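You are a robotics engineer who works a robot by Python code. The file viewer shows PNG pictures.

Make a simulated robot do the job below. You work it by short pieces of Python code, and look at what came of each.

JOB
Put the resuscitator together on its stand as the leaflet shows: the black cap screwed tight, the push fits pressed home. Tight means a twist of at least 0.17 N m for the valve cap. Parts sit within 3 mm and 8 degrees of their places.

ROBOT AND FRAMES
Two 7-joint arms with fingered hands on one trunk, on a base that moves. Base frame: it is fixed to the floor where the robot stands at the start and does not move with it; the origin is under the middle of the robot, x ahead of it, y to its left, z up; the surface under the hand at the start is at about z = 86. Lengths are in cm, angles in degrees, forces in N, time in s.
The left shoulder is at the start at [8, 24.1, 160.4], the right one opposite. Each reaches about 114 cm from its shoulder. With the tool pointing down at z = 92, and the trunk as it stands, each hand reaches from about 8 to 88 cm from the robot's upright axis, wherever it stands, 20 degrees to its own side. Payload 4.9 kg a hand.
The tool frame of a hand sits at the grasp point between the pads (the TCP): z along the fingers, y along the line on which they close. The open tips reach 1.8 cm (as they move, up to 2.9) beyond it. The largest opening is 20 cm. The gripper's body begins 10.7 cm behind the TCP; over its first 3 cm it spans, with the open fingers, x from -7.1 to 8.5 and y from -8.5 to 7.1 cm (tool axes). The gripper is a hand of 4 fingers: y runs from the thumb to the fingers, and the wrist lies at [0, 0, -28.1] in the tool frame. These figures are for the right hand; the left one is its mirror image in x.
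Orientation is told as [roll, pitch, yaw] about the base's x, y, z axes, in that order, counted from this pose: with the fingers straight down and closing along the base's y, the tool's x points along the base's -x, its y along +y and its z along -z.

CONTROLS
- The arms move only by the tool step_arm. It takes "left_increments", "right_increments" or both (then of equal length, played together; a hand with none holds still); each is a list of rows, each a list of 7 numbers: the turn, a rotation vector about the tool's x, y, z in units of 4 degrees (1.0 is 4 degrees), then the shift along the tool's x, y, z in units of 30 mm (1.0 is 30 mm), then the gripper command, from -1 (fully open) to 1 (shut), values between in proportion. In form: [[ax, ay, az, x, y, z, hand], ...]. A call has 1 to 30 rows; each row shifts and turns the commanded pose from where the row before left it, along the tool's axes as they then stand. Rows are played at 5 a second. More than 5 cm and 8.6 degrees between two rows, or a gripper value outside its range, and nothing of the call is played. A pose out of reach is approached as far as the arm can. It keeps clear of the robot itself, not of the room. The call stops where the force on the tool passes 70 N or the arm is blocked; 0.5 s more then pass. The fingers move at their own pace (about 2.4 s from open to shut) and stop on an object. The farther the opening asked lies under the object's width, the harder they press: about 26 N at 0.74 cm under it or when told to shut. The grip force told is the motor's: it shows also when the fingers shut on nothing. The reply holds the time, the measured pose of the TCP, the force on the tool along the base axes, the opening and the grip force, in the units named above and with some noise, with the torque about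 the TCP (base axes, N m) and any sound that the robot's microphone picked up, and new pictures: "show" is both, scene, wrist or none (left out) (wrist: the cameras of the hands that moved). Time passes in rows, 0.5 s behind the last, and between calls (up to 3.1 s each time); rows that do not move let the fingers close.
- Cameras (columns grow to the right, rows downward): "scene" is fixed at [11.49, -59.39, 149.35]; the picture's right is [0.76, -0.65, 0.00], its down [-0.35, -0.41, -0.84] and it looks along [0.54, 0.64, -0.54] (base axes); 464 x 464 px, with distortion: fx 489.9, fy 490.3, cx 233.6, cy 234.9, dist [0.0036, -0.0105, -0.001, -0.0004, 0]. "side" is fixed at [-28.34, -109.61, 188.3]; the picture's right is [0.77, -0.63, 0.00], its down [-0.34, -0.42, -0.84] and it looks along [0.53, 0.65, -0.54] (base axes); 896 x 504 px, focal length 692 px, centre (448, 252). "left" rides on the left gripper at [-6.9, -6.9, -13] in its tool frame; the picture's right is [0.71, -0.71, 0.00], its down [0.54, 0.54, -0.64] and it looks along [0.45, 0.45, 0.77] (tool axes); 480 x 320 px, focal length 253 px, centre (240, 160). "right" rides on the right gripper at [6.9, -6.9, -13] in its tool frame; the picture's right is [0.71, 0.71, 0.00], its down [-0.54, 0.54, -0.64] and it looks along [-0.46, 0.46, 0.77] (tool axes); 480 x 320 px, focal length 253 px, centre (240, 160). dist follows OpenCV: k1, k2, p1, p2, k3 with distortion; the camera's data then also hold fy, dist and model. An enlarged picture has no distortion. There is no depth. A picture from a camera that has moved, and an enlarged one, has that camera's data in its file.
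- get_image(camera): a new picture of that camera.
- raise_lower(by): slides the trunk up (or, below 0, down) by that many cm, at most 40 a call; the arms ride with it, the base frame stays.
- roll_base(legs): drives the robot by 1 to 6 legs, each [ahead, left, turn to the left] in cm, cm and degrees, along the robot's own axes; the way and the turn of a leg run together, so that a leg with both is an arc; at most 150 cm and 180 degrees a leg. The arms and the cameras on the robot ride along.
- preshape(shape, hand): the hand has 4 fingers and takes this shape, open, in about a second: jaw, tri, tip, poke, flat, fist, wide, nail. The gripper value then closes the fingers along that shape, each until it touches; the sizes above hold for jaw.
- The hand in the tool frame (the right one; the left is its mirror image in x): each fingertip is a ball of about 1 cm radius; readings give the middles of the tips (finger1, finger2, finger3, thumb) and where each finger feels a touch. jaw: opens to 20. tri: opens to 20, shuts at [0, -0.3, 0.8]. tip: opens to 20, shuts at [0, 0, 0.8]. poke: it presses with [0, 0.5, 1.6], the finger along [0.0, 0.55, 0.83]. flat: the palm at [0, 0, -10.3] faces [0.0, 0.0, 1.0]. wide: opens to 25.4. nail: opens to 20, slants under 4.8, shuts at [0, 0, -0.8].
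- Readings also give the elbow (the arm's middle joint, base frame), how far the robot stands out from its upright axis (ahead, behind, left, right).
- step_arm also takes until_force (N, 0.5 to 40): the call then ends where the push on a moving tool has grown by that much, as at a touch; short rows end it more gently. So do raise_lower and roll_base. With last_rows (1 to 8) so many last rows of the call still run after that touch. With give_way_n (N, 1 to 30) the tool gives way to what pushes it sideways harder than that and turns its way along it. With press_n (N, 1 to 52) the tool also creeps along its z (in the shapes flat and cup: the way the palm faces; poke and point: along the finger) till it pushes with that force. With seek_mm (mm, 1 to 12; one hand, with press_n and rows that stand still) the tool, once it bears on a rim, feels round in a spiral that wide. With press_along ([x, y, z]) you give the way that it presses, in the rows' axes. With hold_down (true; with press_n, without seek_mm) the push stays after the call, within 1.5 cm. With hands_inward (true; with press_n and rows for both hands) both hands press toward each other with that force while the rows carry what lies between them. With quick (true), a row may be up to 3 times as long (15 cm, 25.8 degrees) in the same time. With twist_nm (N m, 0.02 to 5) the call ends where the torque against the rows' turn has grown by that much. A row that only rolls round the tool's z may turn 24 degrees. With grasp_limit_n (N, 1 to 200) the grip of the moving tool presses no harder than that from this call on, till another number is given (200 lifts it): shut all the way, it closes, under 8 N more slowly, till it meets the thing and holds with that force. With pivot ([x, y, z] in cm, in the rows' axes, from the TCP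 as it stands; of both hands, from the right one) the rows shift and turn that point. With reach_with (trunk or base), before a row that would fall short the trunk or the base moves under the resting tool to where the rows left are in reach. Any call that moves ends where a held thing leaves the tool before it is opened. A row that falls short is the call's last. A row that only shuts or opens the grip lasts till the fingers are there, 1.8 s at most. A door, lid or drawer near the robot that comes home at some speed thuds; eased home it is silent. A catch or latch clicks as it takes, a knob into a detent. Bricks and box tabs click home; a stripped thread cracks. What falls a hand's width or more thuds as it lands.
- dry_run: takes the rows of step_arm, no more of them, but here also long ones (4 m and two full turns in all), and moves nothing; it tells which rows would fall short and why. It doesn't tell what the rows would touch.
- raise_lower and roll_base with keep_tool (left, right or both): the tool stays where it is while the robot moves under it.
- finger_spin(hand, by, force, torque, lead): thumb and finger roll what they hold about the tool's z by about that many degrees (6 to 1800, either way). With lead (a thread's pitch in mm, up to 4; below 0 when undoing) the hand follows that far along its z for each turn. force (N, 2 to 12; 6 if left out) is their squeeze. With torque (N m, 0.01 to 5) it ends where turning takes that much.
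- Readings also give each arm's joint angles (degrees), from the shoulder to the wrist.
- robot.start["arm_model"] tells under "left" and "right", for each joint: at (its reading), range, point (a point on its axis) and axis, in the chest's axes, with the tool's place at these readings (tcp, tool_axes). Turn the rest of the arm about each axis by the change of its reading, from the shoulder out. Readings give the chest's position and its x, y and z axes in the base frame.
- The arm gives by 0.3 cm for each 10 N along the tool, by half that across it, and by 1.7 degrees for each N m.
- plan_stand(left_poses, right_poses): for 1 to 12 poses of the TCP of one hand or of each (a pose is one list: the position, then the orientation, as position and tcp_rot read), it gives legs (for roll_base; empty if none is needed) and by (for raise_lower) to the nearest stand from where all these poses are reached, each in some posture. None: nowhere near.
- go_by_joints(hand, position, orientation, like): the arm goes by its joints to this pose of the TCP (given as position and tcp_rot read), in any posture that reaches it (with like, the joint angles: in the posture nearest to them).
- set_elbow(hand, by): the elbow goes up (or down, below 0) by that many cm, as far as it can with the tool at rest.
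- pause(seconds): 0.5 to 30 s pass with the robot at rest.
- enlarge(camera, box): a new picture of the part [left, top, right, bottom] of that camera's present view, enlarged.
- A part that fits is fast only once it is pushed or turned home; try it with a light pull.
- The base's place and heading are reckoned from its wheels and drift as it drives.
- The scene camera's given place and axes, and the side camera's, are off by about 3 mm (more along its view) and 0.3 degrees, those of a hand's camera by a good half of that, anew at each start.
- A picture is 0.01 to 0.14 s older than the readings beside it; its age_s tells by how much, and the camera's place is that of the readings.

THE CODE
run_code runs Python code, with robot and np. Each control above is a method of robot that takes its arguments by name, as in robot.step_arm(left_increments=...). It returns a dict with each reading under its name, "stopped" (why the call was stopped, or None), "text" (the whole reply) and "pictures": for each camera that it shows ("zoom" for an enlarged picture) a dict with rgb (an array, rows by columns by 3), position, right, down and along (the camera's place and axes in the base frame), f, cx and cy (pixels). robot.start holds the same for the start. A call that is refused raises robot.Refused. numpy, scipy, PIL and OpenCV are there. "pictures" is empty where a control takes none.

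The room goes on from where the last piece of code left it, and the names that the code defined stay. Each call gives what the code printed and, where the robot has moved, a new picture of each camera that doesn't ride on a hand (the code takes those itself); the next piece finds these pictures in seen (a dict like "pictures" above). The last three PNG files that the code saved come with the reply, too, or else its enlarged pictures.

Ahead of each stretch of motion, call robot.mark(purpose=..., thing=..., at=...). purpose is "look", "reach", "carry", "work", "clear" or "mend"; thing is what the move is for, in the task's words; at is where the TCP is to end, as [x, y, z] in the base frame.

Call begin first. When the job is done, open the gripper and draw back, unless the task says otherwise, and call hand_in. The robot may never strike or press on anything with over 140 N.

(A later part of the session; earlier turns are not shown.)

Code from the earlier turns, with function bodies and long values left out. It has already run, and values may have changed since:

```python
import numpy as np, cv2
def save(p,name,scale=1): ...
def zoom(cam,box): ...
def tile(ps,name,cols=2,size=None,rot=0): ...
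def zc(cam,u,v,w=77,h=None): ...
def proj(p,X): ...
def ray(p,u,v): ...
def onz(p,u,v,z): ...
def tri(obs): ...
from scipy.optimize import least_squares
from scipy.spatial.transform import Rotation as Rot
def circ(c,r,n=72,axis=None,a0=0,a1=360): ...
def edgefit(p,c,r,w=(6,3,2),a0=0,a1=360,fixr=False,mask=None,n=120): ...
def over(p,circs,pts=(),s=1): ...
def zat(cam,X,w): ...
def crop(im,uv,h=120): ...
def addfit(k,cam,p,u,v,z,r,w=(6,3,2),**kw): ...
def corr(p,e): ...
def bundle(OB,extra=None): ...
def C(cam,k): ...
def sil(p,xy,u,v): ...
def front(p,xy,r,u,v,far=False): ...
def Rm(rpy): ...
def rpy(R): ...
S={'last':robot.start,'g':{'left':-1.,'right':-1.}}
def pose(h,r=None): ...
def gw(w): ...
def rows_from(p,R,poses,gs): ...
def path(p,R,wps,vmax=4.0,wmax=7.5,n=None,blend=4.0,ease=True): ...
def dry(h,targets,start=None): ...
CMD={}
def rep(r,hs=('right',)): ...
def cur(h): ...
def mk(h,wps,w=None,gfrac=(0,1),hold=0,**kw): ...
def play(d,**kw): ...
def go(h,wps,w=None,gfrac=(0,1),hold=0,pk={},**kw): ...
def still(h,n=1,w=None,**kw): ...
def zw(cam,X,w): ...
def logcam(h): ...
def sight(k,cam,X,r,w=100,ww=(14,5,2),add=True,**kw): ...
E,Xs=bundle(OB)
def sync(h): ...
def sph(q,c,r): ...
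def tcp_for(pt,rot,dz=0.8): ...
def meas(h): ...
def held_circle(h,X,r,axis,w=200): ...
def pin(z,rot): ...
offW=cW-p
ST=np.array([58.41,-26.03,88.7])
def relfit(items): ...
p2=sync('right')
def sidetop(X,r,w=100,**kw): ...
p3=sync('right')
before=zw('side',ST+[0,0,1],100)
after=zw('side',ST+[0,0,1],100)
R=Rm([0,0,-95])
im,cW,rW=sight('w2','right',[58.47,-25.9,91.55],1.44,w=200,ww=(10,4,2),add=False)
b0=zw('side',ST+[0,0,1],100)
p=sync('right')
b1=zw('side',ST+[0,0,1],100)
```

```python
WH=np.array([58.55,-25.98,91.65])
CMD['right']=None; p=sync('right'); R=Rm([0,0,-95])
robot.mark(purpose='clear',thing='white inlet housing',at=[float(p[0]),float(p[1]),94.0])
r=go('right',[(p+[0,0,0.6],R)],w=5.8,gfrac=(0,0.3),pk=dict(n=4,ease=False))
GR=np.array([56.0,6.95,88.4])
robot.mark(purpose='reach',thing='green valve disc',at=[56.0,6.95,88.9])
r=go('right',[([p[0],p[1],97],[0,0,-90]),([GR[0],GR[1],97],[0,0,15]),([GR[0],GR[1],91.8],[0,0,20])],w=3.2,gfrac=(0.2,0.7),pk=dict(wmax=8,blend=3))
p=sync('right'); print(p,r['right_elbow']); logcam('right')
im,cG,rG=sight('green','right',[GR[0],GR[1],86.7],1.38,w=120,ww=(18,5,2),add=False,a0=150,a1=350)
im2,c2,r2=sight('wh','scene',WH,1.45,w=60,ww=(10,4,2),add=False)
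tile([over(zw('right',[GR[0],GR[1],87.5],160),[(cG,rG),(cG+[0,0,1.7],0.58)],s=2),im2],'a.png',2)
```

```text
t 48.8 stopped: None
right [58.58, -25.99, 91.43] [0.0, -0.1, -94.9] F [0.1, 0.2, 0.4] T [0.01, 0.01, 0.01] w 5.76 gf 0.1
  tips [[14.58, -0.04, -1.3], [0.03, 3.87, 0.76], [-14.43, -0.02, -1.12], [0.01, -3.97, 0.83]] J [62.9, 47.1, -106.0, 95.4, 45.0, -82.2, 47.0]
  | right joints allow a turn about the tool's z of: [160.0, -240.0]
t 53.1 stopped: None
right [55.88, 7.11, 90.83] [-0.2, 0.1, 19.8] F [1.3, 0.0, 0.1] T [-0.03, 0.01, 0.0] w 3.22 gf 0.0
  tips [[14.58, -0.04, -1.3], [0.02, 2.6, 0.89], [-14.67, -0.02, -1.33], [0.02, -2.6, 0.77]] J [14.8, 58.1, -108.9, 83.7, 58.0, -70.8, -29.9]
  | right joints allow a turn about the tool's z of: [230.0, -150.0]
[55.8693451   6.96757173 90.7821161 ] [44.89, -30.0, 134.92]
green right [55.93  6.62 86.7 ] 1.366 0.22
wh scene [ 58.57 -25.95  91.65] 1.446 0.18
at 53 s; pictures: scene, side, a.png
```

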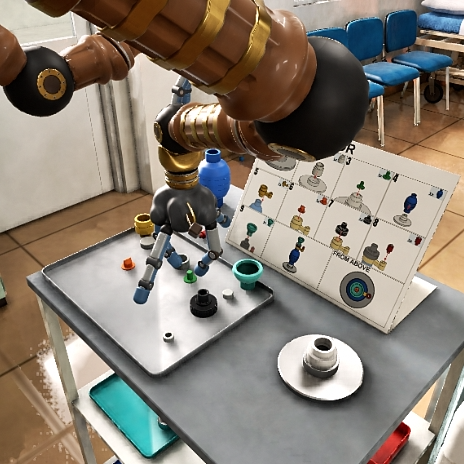

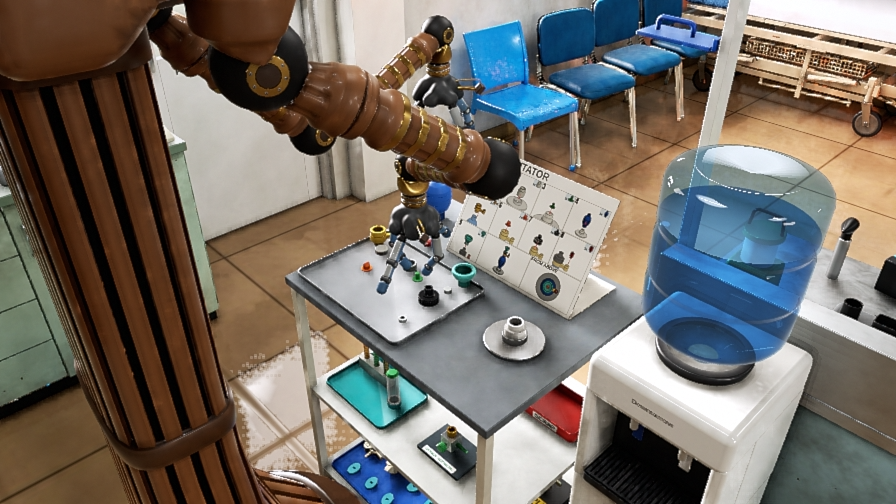

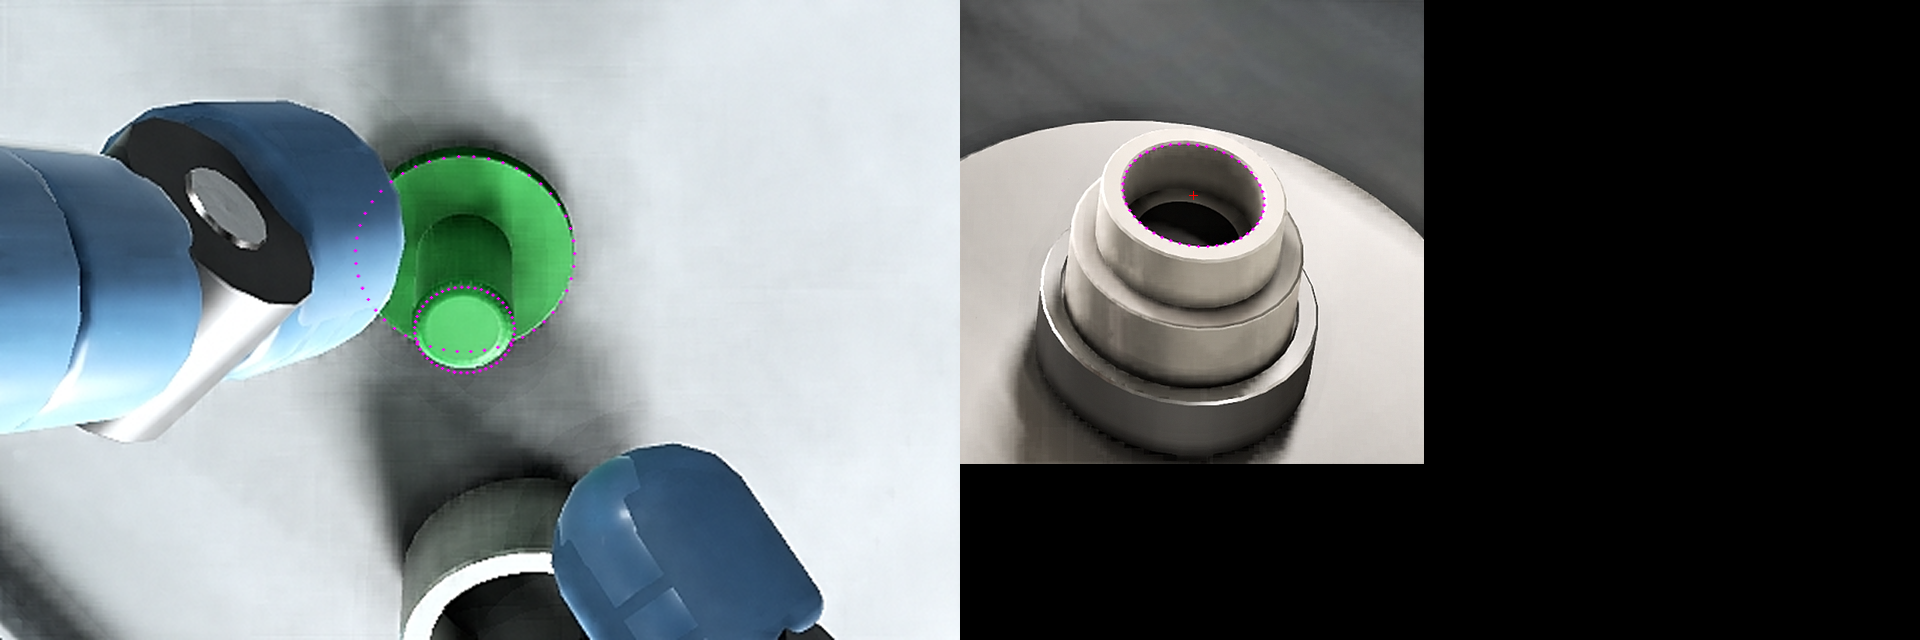

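```python
OFF={'right':np.array([6.85,-6.85,-12.95]),'left':np.array([-6.85,-6.85,-12.95])}
def Bcam(h):
    s=1 if h=='right' else -1
    al=np.array([-0.4547*s,0.4544,0.7661]); ri=np.array([0.7071,0.7071*s,0]); dn=np.cross(al,ri); dn/=np.linalg.norm(dn); ri=np.cross(dn,al); al/=np.linalg.norm(al); ri/=np.linalg.norm(ri)
    return np.stack([ri,dn,al],1)
def meas(h):
    c=robot.get_image(camera=h)['pictures'][h]
    B=np.stack([c['right'],c['down'],c['along']],1); R=Rot.from_matrix(B@Bcam(h).T).as_matrix()
    return np.asarray(c['position'])-R@OFF[h],R
p=sync('right'); print(p,rpy(meas('right')[1]))
im,cG,rG=sight('green','right',[55.96,6.7,86.55],1.38,w=120,ww=(8,4,2),add=False,a0=150,a1=380)
rot=[0,0,20]
r=go('right',[([cG[0],cG[1],89.8],rot),([cG[0],cG[1],88.68],rot)],w=2.6,pk=dict(vmax=1.0,blend=0.5))
p=sync('right')
im,cG,rG=sight('green','right',[cG[0],cG[1],86.55],1.38,w=120,ww=(8,4,2),add=False,a0=230,a1=380,fixr=True)
R=meas('right')[1]; print('green in tool',R.T@(cG-p))
tile([over(zw('right',[GR[0],GR[1],87.5],160),[(cG,rG),(cG+[0,0,1.7],0.58)],s=2),zw('scene',cG+[0,0,1],60)],'a.png',2)
```

```text
[55.84242517  6.81317349 90.72106239] [-0.23932153  0.17144144 19.82652675]
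green right [55.96  6.69 86.55] 1.378 0.18
t 54.9 stopped: None
right [55.95, 6.9, 88.73] [-0.2, 0.1, 19.8] F [-0.7, 0.4, 0.0] T [0.02, 0.0, -0.01] w 2.66 gf 0.1
  tips [[14.58, -0.04, -1.3], [-0.06, 2.3, 0.76], [-14.6, 0.03, -1.38], [0.05, -2.31, 0.83]] J [14.3, 56.6, -109.2, 80.9, 57.3, -69.2, -31.2]
  | right joints allow a turn about the tool's z of: [240.0, -150.0]
green right [56.02  6.86 86.55] 1.38 0.26
green in tool [-0.046146    0.12933553  2.26233238]
at 55 s; pictures: scene, side, a.png
```

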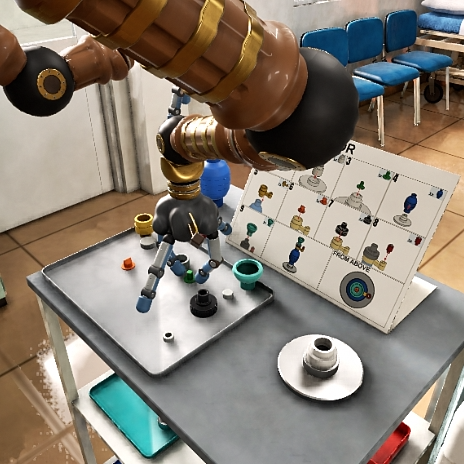

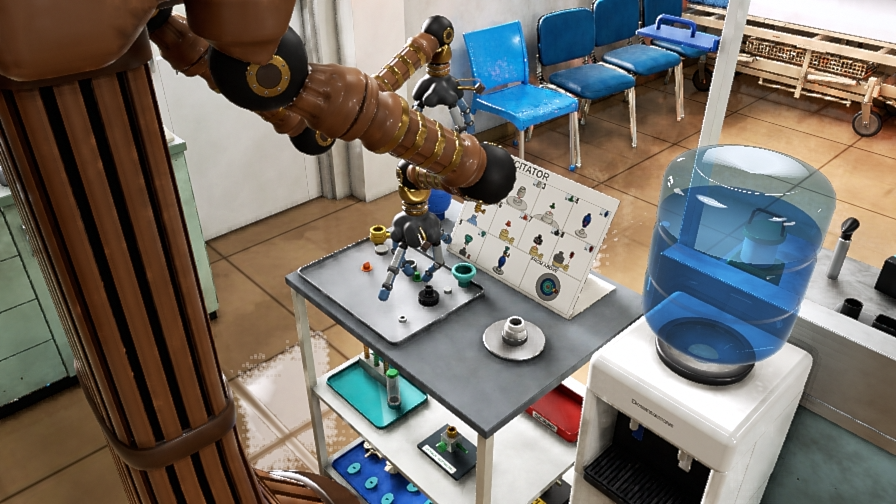

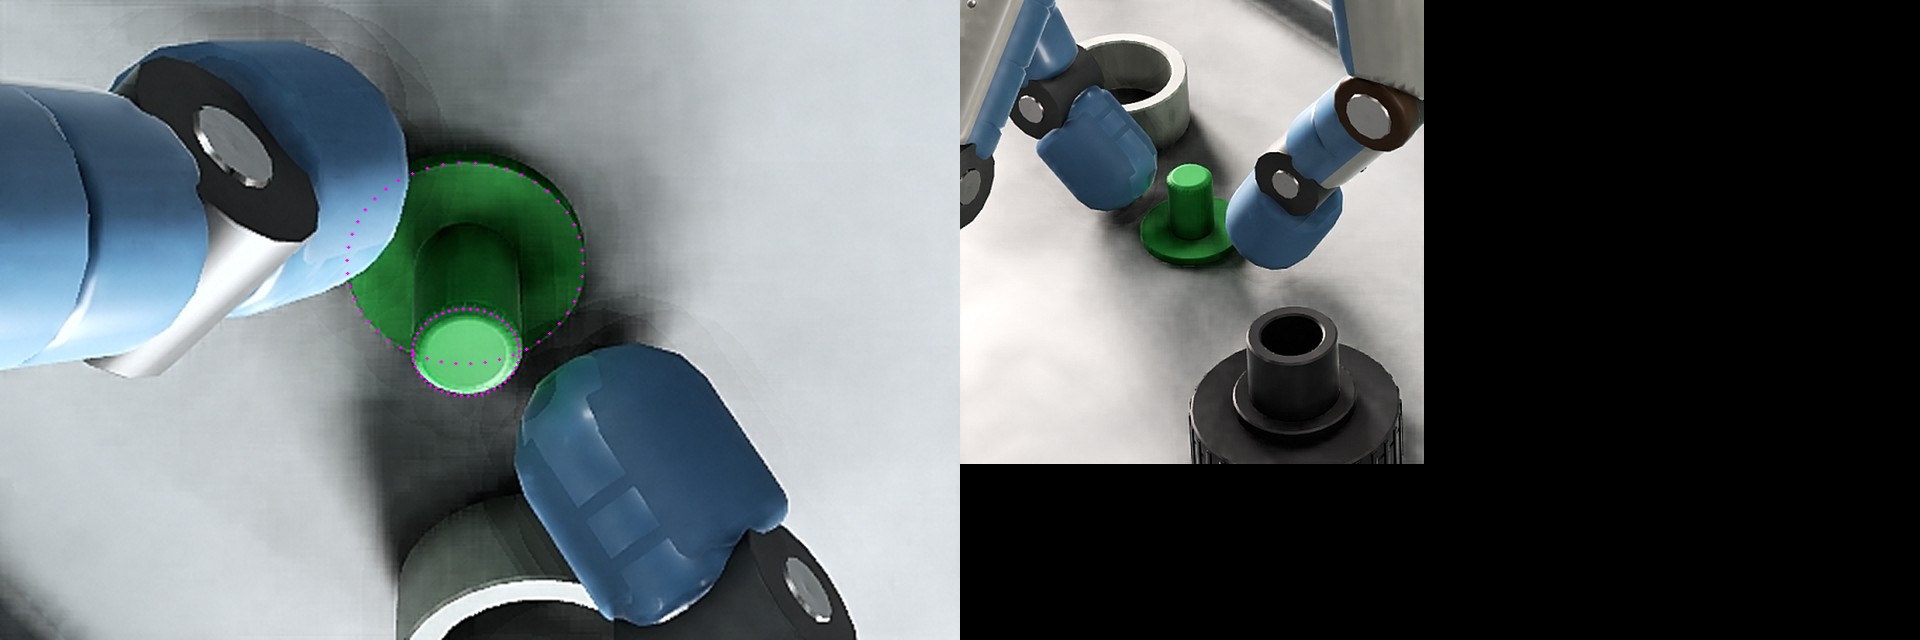

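```python
r=still('right',3,w=0,grasp_limit_n=5)
def intool(h,q):
    """the picture's camera, expressed in the tool frame (free of the pose noise)"""
    t=dict(q); B=Bcam(h); t['position']=OFF[h].copy(); t['right'],t['down'],t['along']=B.T
    return corr(t,E[h])
def ztool(h,Xt,w):
    p,R=meas(h); return intool(h,zat(h,p+R@np.asarray(Xt,float),w))
t=ztool('right',[0,0,1.8],130)
c,rr,e=edgefit(t,[0,0.05,2.2],1.38,w=(10,4,2),a0=-100,a1=60); print(c,rr,e)
c2,rr2,e=edgefit(t,[0,0.05,0.5],0.47,w=(8,4,2)); print(c2,rr2,e)
tile([over(t,[(c,rr),(c2,rr2)],s=2),zw('scene',cG+[0,0,1],60)],'a.png',2)
```

```text
t 56.8 stopped: None
right [55.94, 6.92, 88.73] [-0.2, 0.1, 19.8] F [0.7, -0.2, 0.6] T [-0.02, 0.01, 0.04] w 0.72 gf 4.7
  tips [[12.62, 0.07, 0.12], [0.02, 1.26, 0.86], [-12.69, -0.01, 0.04], [0.05, -1.48, 0.78]] J [14.3, 56.6, -109.2, 80.8, 57.3, -69.2, -31.2]
  | left_mean force: [-0.05, 0.15, 0.0]
  | right_mean force: [-0.11, -0.17, 0.05]
  | right_touch: [-, [-0.05, 0.49, 0.83], -, [-0.16, -0.66, 0.8]]
  | right joints allow a turn about the tool's z of: [240.0, -150.0]
[0.07086835 0.01619535 2.2       ] 1.3035206148139273 0.48339138420832706
[-0.07502332 -0.04036825  0.5       ] 0.5235691925474486 0.4279590034581425
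at 57 s; pictures: scene, side, a.png
```

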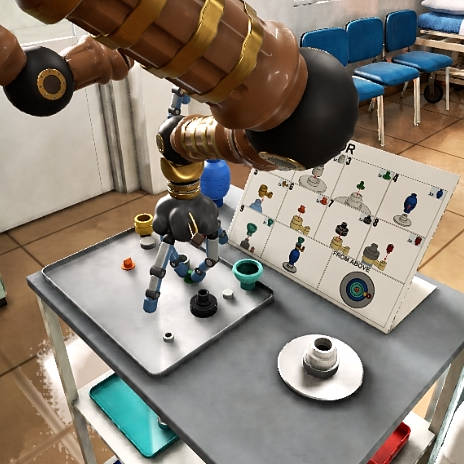

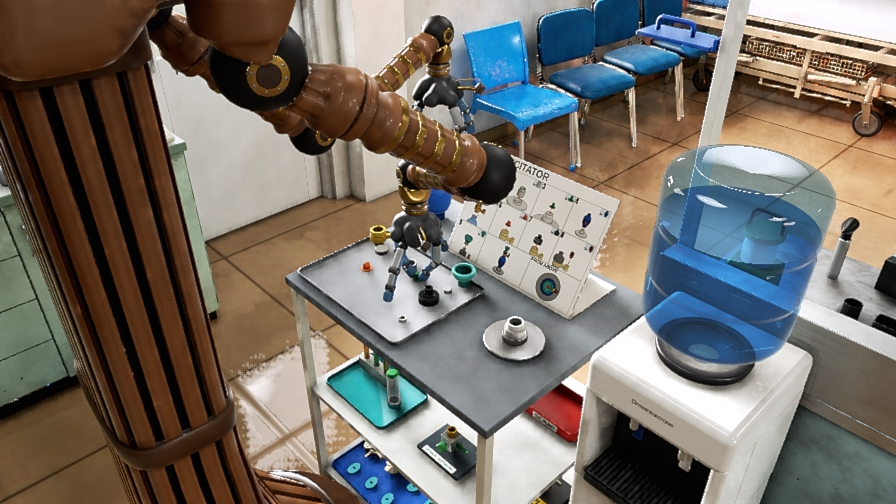

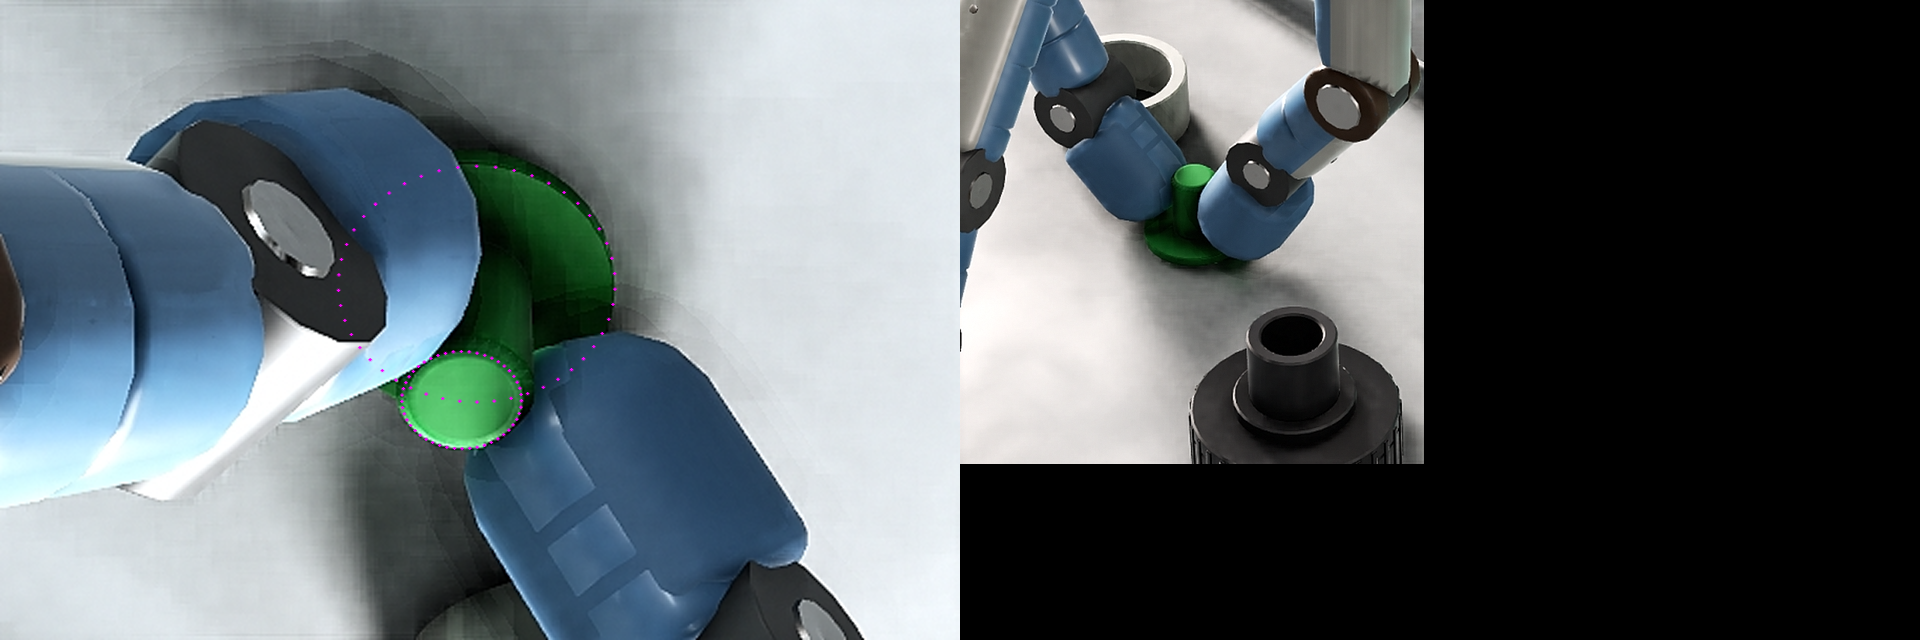

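```python
def sync(h,fz=0.0):
    p1,R1=pose(h); p2,R2=meas(h); p=(p1+p2)/2-np.array([0,0,0.04*fz])
    CMD[h]=(p,CMD[h][1] if CMD.get(h) else R2); return p
WH=np.array([58.57,-25.95,91.65]); rot=[0,0,80]
gt=np.array([-0.04,-0.09,2.37])
tgt=WH+[0,0,0.45]-Rm(rot)@gt
robot.mark(purpose='carry',thing='green valve disc',at=[float(tgt[0]),float(tgt[1]),93.3])
p=sync('right')
r=go('right',[([p[0],p[1],96.5],[0,0,22]),([tgt[0],tgt[1],97.2],rot),(tgt,rot)],pk=dict(vmax=3.0,blend=2),hold=1)
p=sync('right'); print(p,tgt,r['right_elbow']); R=meas('right')[1]
D=p+R@gt
q=zw('right',WH+[0,0,.5],130); q2=zw('scene',WH+[0,0,.5],50)
cs=[(WH,1.45),(D,1.38)]
tile([over(q,cs,s=1.5),over(q2,cs,s=1.5)],'a.png',2)
```

```text
t 61.2 stopped: None
right [58.46, -25.88, 94.59] [0.1, 0.0, 79.8] F [0.5, -0.3, 0.1] T [-0.02, 0.03, 0.02] w 0.72 gf 4.6
  tips [[12.15, -0.08, 0.31], [0.02, 1.26, 0.86], [-12.27, -0.06, 0.31], [0.05, -1.48, 0.78]] J [47.8, 77.4, -128.1, 99.5, 67.5, -56.1, -106.7]
  | right_touch: [-, [-0.12, 0.49, 0.77], -, [-0.11, -0.67, 0.78]]
  | right joints allow a turn about the tool's z of: [330.0, -70.0]
[ 58.53343243 -25.99941563  94.52219546] [ 58.47442138 -25.97376397  94.47      ] [39.21, -53.84, 147.17]
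at 61 s; pictures: scene, side, a.png
```

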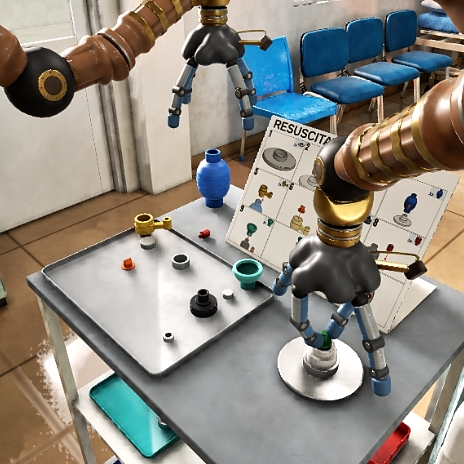

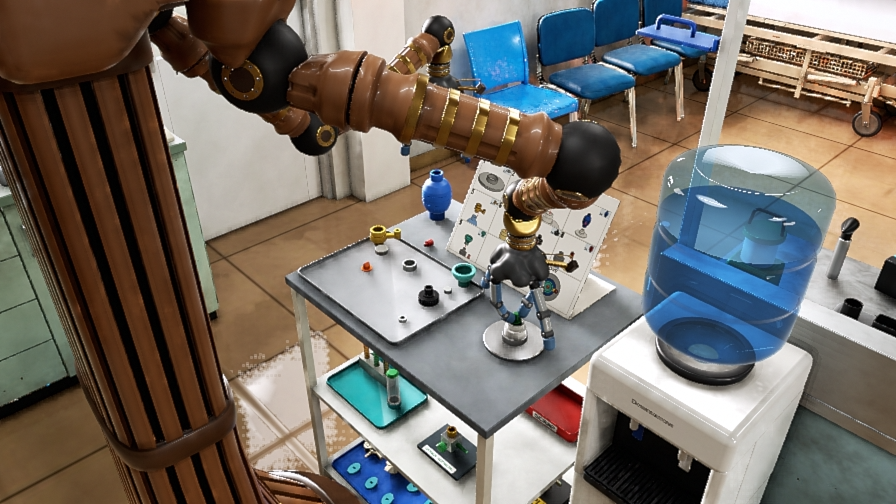

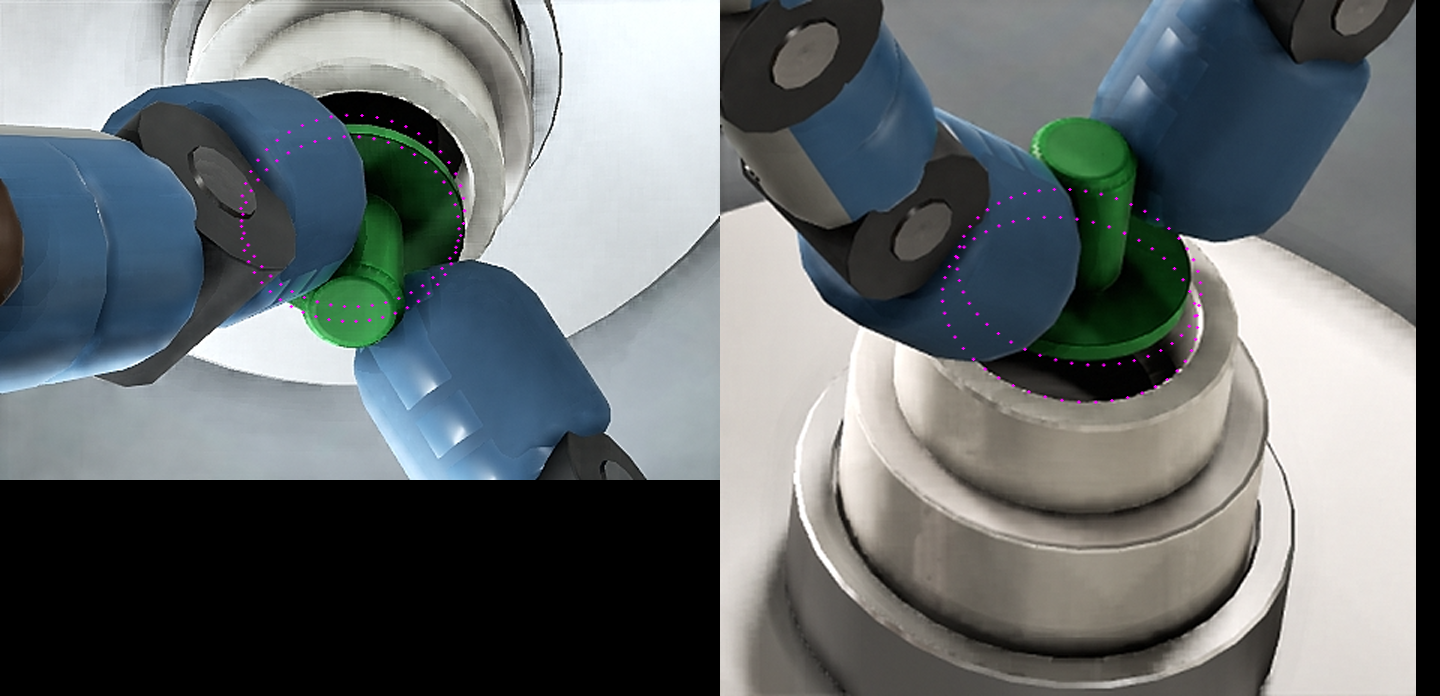

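```python
def fitpts(q,c,r,pts):
    """shift a horizontal circle (fixed z, r) so that it passes through hand-picked pixels"""
    P=np.array([onz(q,u,v,c[2])[:2] for u,v in pts])
    o=least_squares(lambda x:np.linalg.norm(P-x,axis=1)-r,np.array(c[:2])); return np.r_[o.x,c[2]]
s=1.5
a1=fitpts(q,D,1.38,np.array([(360,124),(395,130),(425,146),(447,170),(461,205)])/s); a1,_,e1=edgefit(q,a1,1.38,w=(2,1.5),a0=305,a1=375,fixr=True)
b1=fitpts(q,WH,1.45,np.array([(330,93),(365,91),(400,98),(435,117),(459,146)])/s); b1,_,e2=edgefit(q,b1,1.45,w=(2,1.5),a0=290,a1=375,fixr=True)
a2=fitpts(q2,D,1.38,(np.array([(1030,352),(1080,360),(1130,353),(1170,331),(1189,290)])-[720,0])/s); a2,_,e3=edgefit(q2,a2,1.38,w=(2,1.5),a0=200,a1=300,fixr=True)
b2,_,e4=edgefit(q2,WH,1.45,w=(3,2),a0=175,a1=290,fixr=True)
print(a1-D,b1-WH,a2-D,b2-WH,e1,e2,e3,e4)
d,res=relfit([(q,D,a1,WH,b1),(q2,D,a2,WH,b2)]); dd=WH+d-D; print('bore minus disc bottom',dd,res)
tile([over(q,[(a1,1.38),(b1,1.45)],s=1.5),over(q2,[(a2,1.38),(b2,1.45)],s=1.5)[:480]],'a.png',2)
```

```text
[ 0.08622276 -0.14366329  0.        ] [ 0.13985474 -0.28682519  0.        ] [-0.04466172  0.1316216   0.        ] [ 0.00546108 -0.00298656  0.        ] 0.1317542069159912 0.1395024608314761 0.22698470178954164 0.24664999155068512
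bore minus disc bottom [-0.0022381  -0.11304714 -0.50690667] [-0.00292436  0.00561634  0.00377032  0.00460021]
at 61 s; pictures: a.png
```

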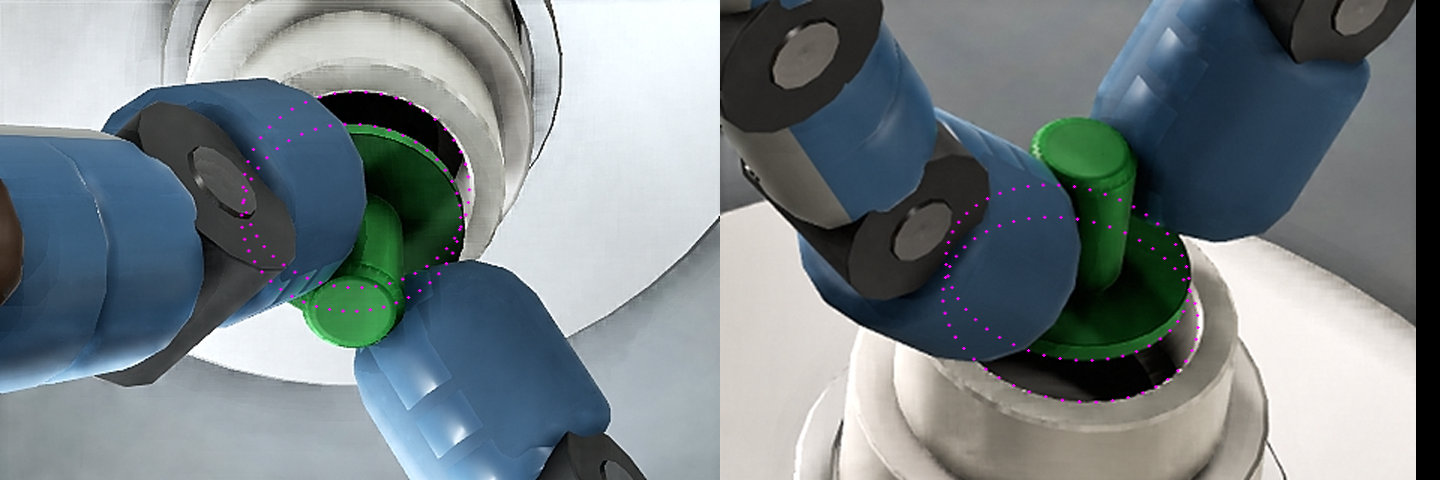

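```python
p,R=CMD['right']
r=go('right',[(p+[0,-0.113,-0.2],R),(p+[0,-0.113,-1.2],R)],pk=dict(vmax=0.25,ease=False,blend=0.01),until_force=2.5)
q=zw('right',WH+[0,0,.5],130); q2=zw('scene',WH+[0,0,.5],50)
tile([over(q,[],s=1.5),over(q2,[],s=1.5)[:480]],'a.png',2)
```

```text
t 62.7 stopped: stopped in row 5 (right hand): the force on the tool changed by as much as was asked; the commanded pose now lies on the row's line, as far along as the tool got
right [58.53, -25.94, 93.81] [0.1, 0.0, 79.8] F [-0.8, 0.4, 1.4] T [-0.01, 0.02, 0.01] w 0.71 gf 5.2
  tips [[12.15, -0.08, 0.31], [0.02, 1.26, 0.86], [-12.27, -0.06, 0.31], [0.05, -1.48, 0.78]] J [47.6, 76.8, -128.4, 98.6, 67.3, -55.6, -107.0]
  | right_touch: [-, [-0.09, 0.61, 0.8], -, [-0.12, -0.79, 1.03]]
  | right joints allow a turn about the tool's z of: [330.0, -70.0]
  | stopped in row 5 (right hand): the force on the tool changed by as much as was asked; the commanded pose now lies on the row's line, as far along as the tool got
at 63 s; pictures: scene, side, a.png
```

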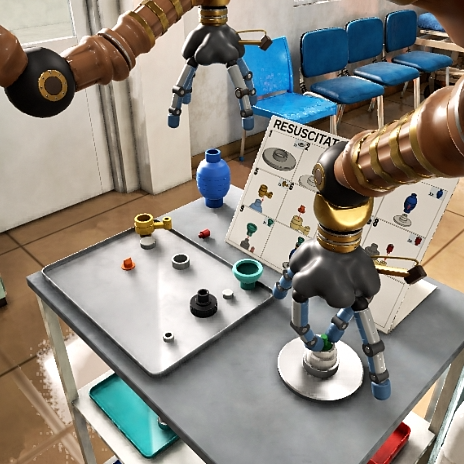

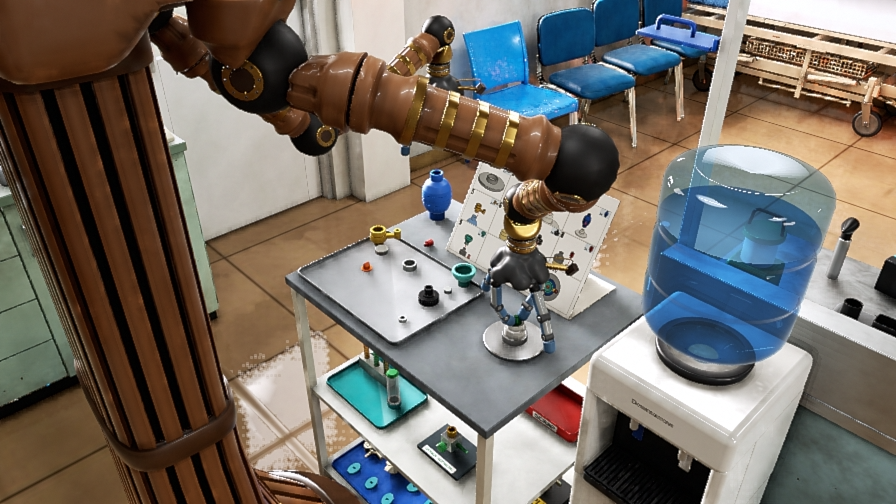

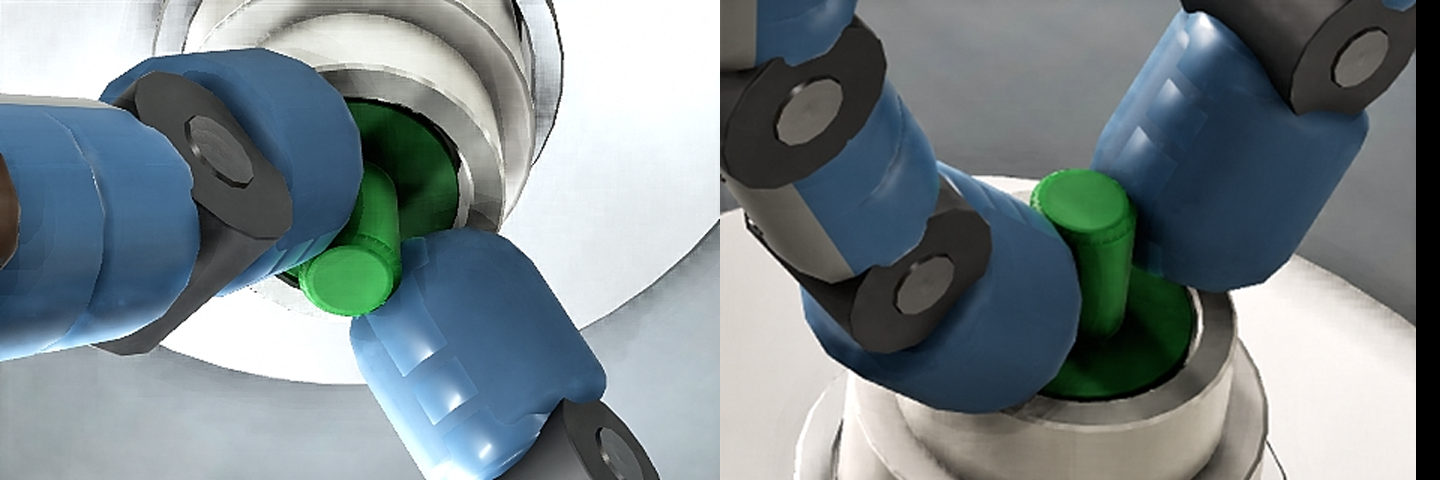

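```python
CMD['right']=None; p=sync('right'); R=Rm([0,0,80])
robot.mark(purpose='clear',thing='green valve disc',at=[float(p[0]),float(p[1]),94.0])
r=go('right',[(p+[0,0,0.08],R)],w=2.4,gfrac=(0,0.5),pk=dict(n=3,ease=False))
q=zw('right',WH+[0,0,.5],130); q2=zw('scene',WH+[0,0,.5],50)
cs=[(WH+[0,0,0.65],0.55)]
tile([over(q,[],s=1.5),over(q2,cs,s=1.5)[:480]],'a.png',2)
```

```text
t 63.8 stopped: None
right [58.55, -26.06, 93.85] [-0.2, 0.2, 80.3] F [0.0, 0.0, -0.1] T [0.0, -0.01, 0.01] w 2.2 gf 0.1
  tips [[13.22, -0.05, -0.35], [0.0, 2.17, 0.9], [-13.14, 0.04, -0.36], [-0.02, -2.07, 0.87]] J [47.6, 77.0, -128.5, 99.0, 66.8, -55.6, -106.9]
  | right joints allow a turn about the tool's z of: [330.0, -70.0]
at 64 s; pictures: scene, side, a.png
```

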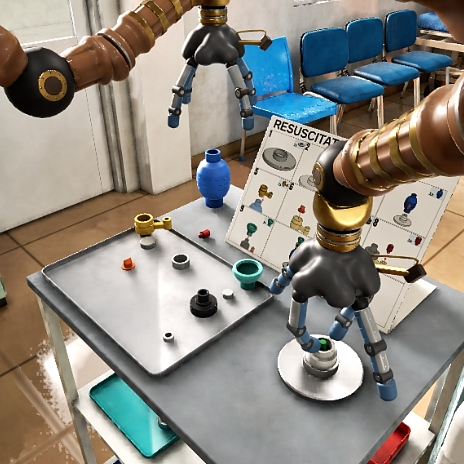

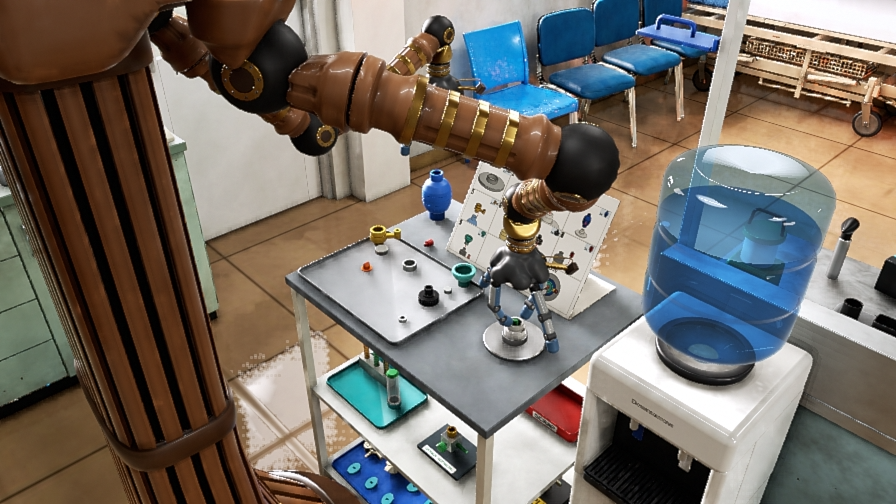

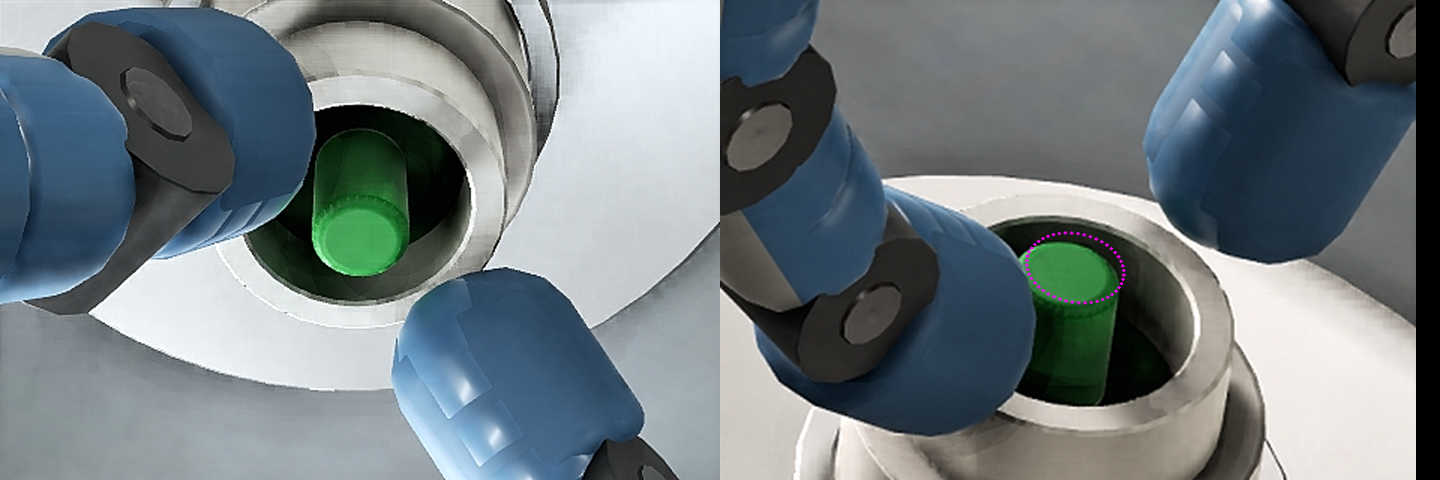

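```python
CMD['left']=None; pl=sync('left'); p=sync('right'); print(pl,p)
BL=Xs['blue'][:3].copy(); print(BL)
PARK=np.array([44,-52,112.])
mr=mk('right',[([p[0],p[1],99],[0,0,80]),(PARK,[0,0,60])],blend=3)
ml=mk('left',[([BL[0],BL[1],107],[0,0,0]),([BL[0],BL[1],103.5],[0,0,0])],w=6.5,gfrac=(0,0.8),n=len(mr[0]))
print(robot.dry_run(left_increments=ml[0],right_increments=mr[0])['text'])
def dry2(tl,tr):
    a={}
    for h,t in (('left',tl),('right',tr)):
        p_,R_=cur(h); a[h+'_increments']=rows_from(p_,R_,[(np.array(x[0],float),Rm(x[1])) for x in t],[S['g'][h]]*len(t))
    return robot.dry_run(**a)['text']
tl=[([BL[0],BL[1],100],[0,0,0]),([BL[0],BL[1],100],[0,0,0]),([78,28,108.5],[0,0,0]),([63,20,108.5],[0,0,0]),([58.5,-26,108.5],[0,0,0]),([58.5,-26,104],[0,0,0]),([58.5,-26,113],[0,0,0])]
tr=[([p[0],p[1],99],[0,0,80])]+[(PARK,[0,0,60])]*6
print(dry2(tl,tr))
```

```text
[ 77.94245468  25.37178984 112.82823634] [ 58.6005748  -26.06757169  93.84491739]
[ 79.71068436  28.82334503 100.5755727 ]
every row is in reach
left fingertips at the last pose, as now bent (base frame): [[90.5, 28.9, 102.7], [79.5, 39.9, 102.7], [68.5, 28.9, 102.7], [79.6, 17.9, 102.7]]
right fingertips at the last pose, as now bent (base frame): [[37.4, -63.6, 112.4], [42.2, -51.0, 111.3], [50.5, -40.5, 112.3], [45.8, -53.1, 111.3]]
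every row is in reach
left fingertips at the last pose, as now bent (base frame): [[69.4, -25.9, 112.3], [58.4, -15.0, 112.2], [47.4, -26.0, 112.2], [58.4, -37.0, 112.3]]
right fingertips at the last pose, as now bent (base frame): [[37.4, -63.6, 112.4], [42.2, -51.0, 111.2], [50.5, -40.6, 112.3], [45.8, -53.1, 111.2]]
at 64 s; pictures: scene, side
```

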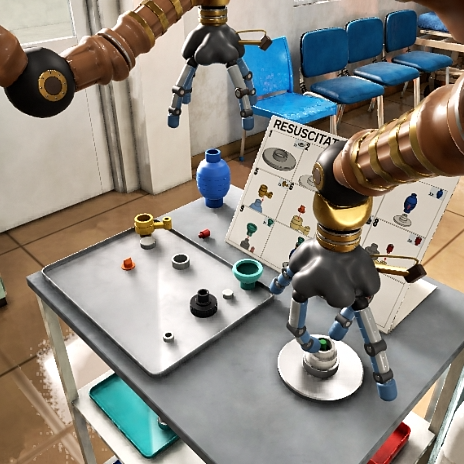

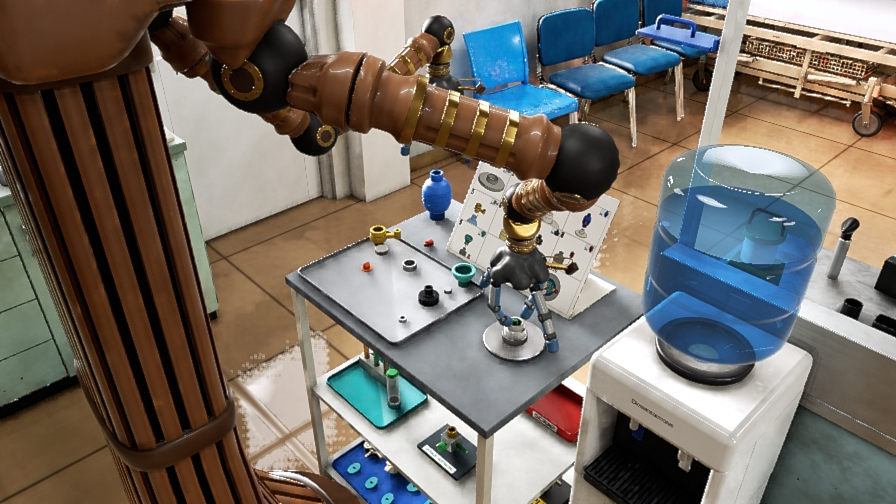

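```python
robot.mark(purpose='reach',thing='blue bag',at=[79.7,28.8,100.0])
r=robot.preshape(shape='tip',hand='left'); S['last']=r; S['g']['left']=-1.
r=play({'left':ml,'right':mr}); print(r['right_elbow'],r['left_elbow'])
p=sync('left'); print(p)
t=ztool('left',[0,0,p[2]-100.55],130); c,rr,e=edgefit(t,[0,0,p[2]-100.55],1.42,w=(20,6,2)); print(c,rr,e)
im,cB,rB=sight('blue','left',BL,1.42,w=130,ww=(20,6,2))
tile([over(t,[(c,rr)]),zw('scene',BL,60)],'a.png',2)
```

```text
t 68.3 stopped: None
left [79.5, 28.88, 103.45] [0.1, 0.1, -0.1] F [-0.1, 0.2, 0.5] T [0.01, -0.01, -0.02] w 6.47 gf 0.1
  tips [[-14.58, -0.04, -1.26], [0.0, 4.17, 0.8], [14.62, 0.02, -1.29], [-0.03, -4.19, 0.73]] J [-2.9, 37.2, 12.1, 66.8, -7.5, -103.2, 81.4]
right [43.99, -52.08, 111.96] [0.0, 0.2, 60.4] F [0.3, 0.6, 0.1] T [-0.02, 0.02, 0.0] w 2.35 gf 0.1
  tips [[14.56, 0.04, -1.32], [0.03, 2.24, 0.78], [-14.65, -0.03, -1.19], [-0.02, -2.19, 0.84]] J [85.6, 100.7, -126.3, 122.3, 78.7, -53.8, -113.6]
  | left joints allow a turn about the tool's z of: [280.0, -100.0]
  | right joints allow a turn about the tool's z of: [310.0, -60.0]
[14.44, -68.44, 165.35] [38.4, 23.34, 126.32]
[ 79.49719107  28.88178921 103.51837328]
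[-0.08016058  0.12719097  2.96837328] 1.6339832313646596 0.6773252642994869
blue left [ 79.72  28.9  100.58] 1.447 0.27
at 68 s; pictures: scene, side, a.png
```

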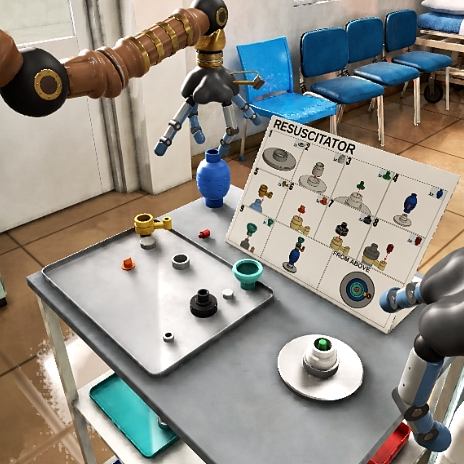

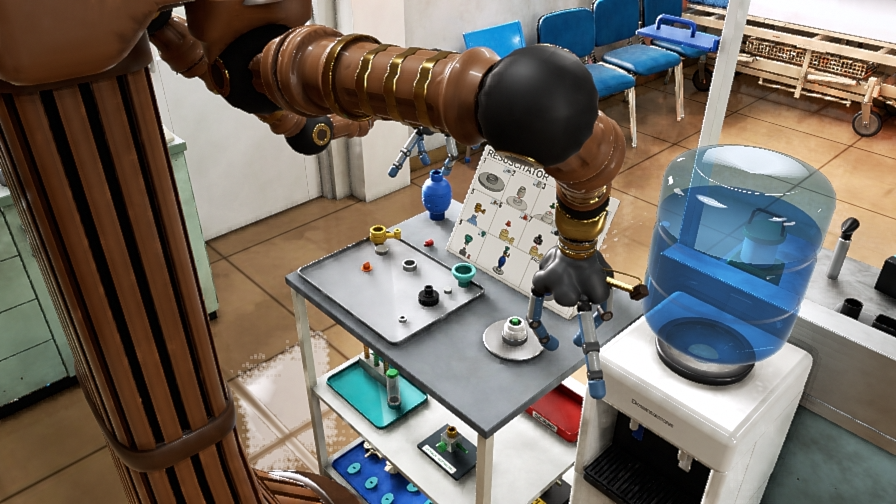

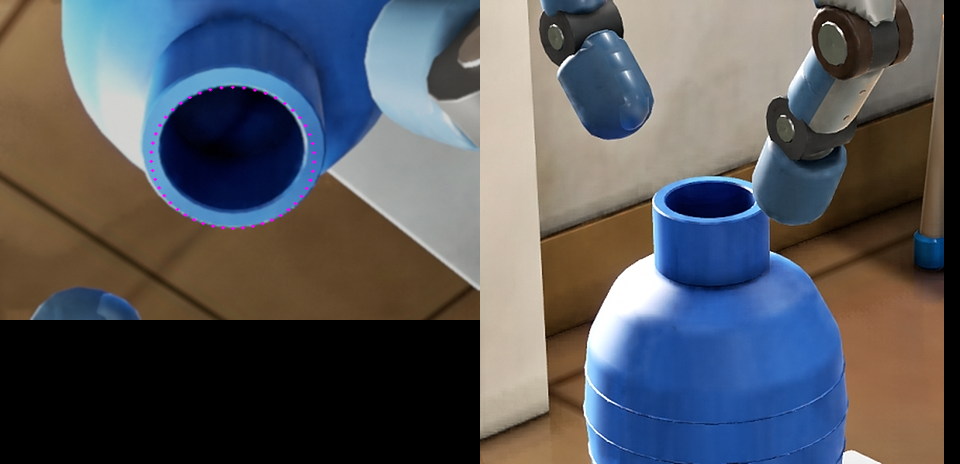

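```python
rot=[0,0,0]
r=go('left',[([79.71,28.87,102.3],rot),([79.71,28.87,100.1],rot)],w=5.2,pk=dict(vmax=1.3,blend=0.5))
t=ztool('left',[0,0,-0.45],150); c,rr,e=edgefit(t,[0,0,-0.45],1.42,w=(10,4,2)); print(c,rr,e)
if np.hypot(*c[:2])<0.3:
    r=still('left',2,w=0,grasp_limit_n=10)
    t=ztool('left',[0,0,-0.45],150); c,rr,e=edgefit(t,c,1.42,w=(10,4,2)); print(c,rr,e)
tile([over(t,[(c,rr)]),zw('scene',BL,60)],'a.png',2)
```

```text
t 69.8 stopped: None
left [79.73, 28.97, 100.06] [0.1, 0.2, -0.1] F [-0.1, -0.6, 0.6] T [0.0, -0.03, -0.01] w 5.05 gf 0.0
  tips [[-14.58, -0.04, -1.26], [-0.07, 3.42, 0.86], [14.6, -0.05, -1.41], [-0.02, -3.63, 0.86]] J [-2.7, 37.2, 12.3, 62.2, -7.5, -98.6, 81.7]
  | left joints allow a turn about the tool's z of: [280.0, -100.0]
[-0.02603711 -0.00972958 -0.45      ] 1.4346618173388614 0.48544830633841907
t 71.5 stopped: None
left [79.73, 28.96, 100.07] [0.1, 0.1, -0.1] F [0.1, 0.0, 0.2] T [-0.01, 0.0, 0.0] w 3.08 gf 9.8
  tips [[-12.68, 0.02, 0.22], [0.01, 2.59, 0.76], [13.12, -0.07, -0.11], [0.09, -2.41, 0.77]] J [-2.7, 37.1, 12.3, 62.3, -7.5, -98.6, 81.7]
  | left_mean force: [-0.05, -0.13, 0.18]
  | left_touch: [-, [-0.12, 2.01, 0.84], -, [0.01, -1.71, 0.77]]
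  | right_mean force: [0.1, -0.05, 0.15]
  | left joints allow a turn about the tool's z of: [280.0, -100.0]
[-0.01102975  0.06119451 -0.45      ] 1.4406623982891402 0.45832884688627595
at 72 s; pictures: scene, side, a.png
```

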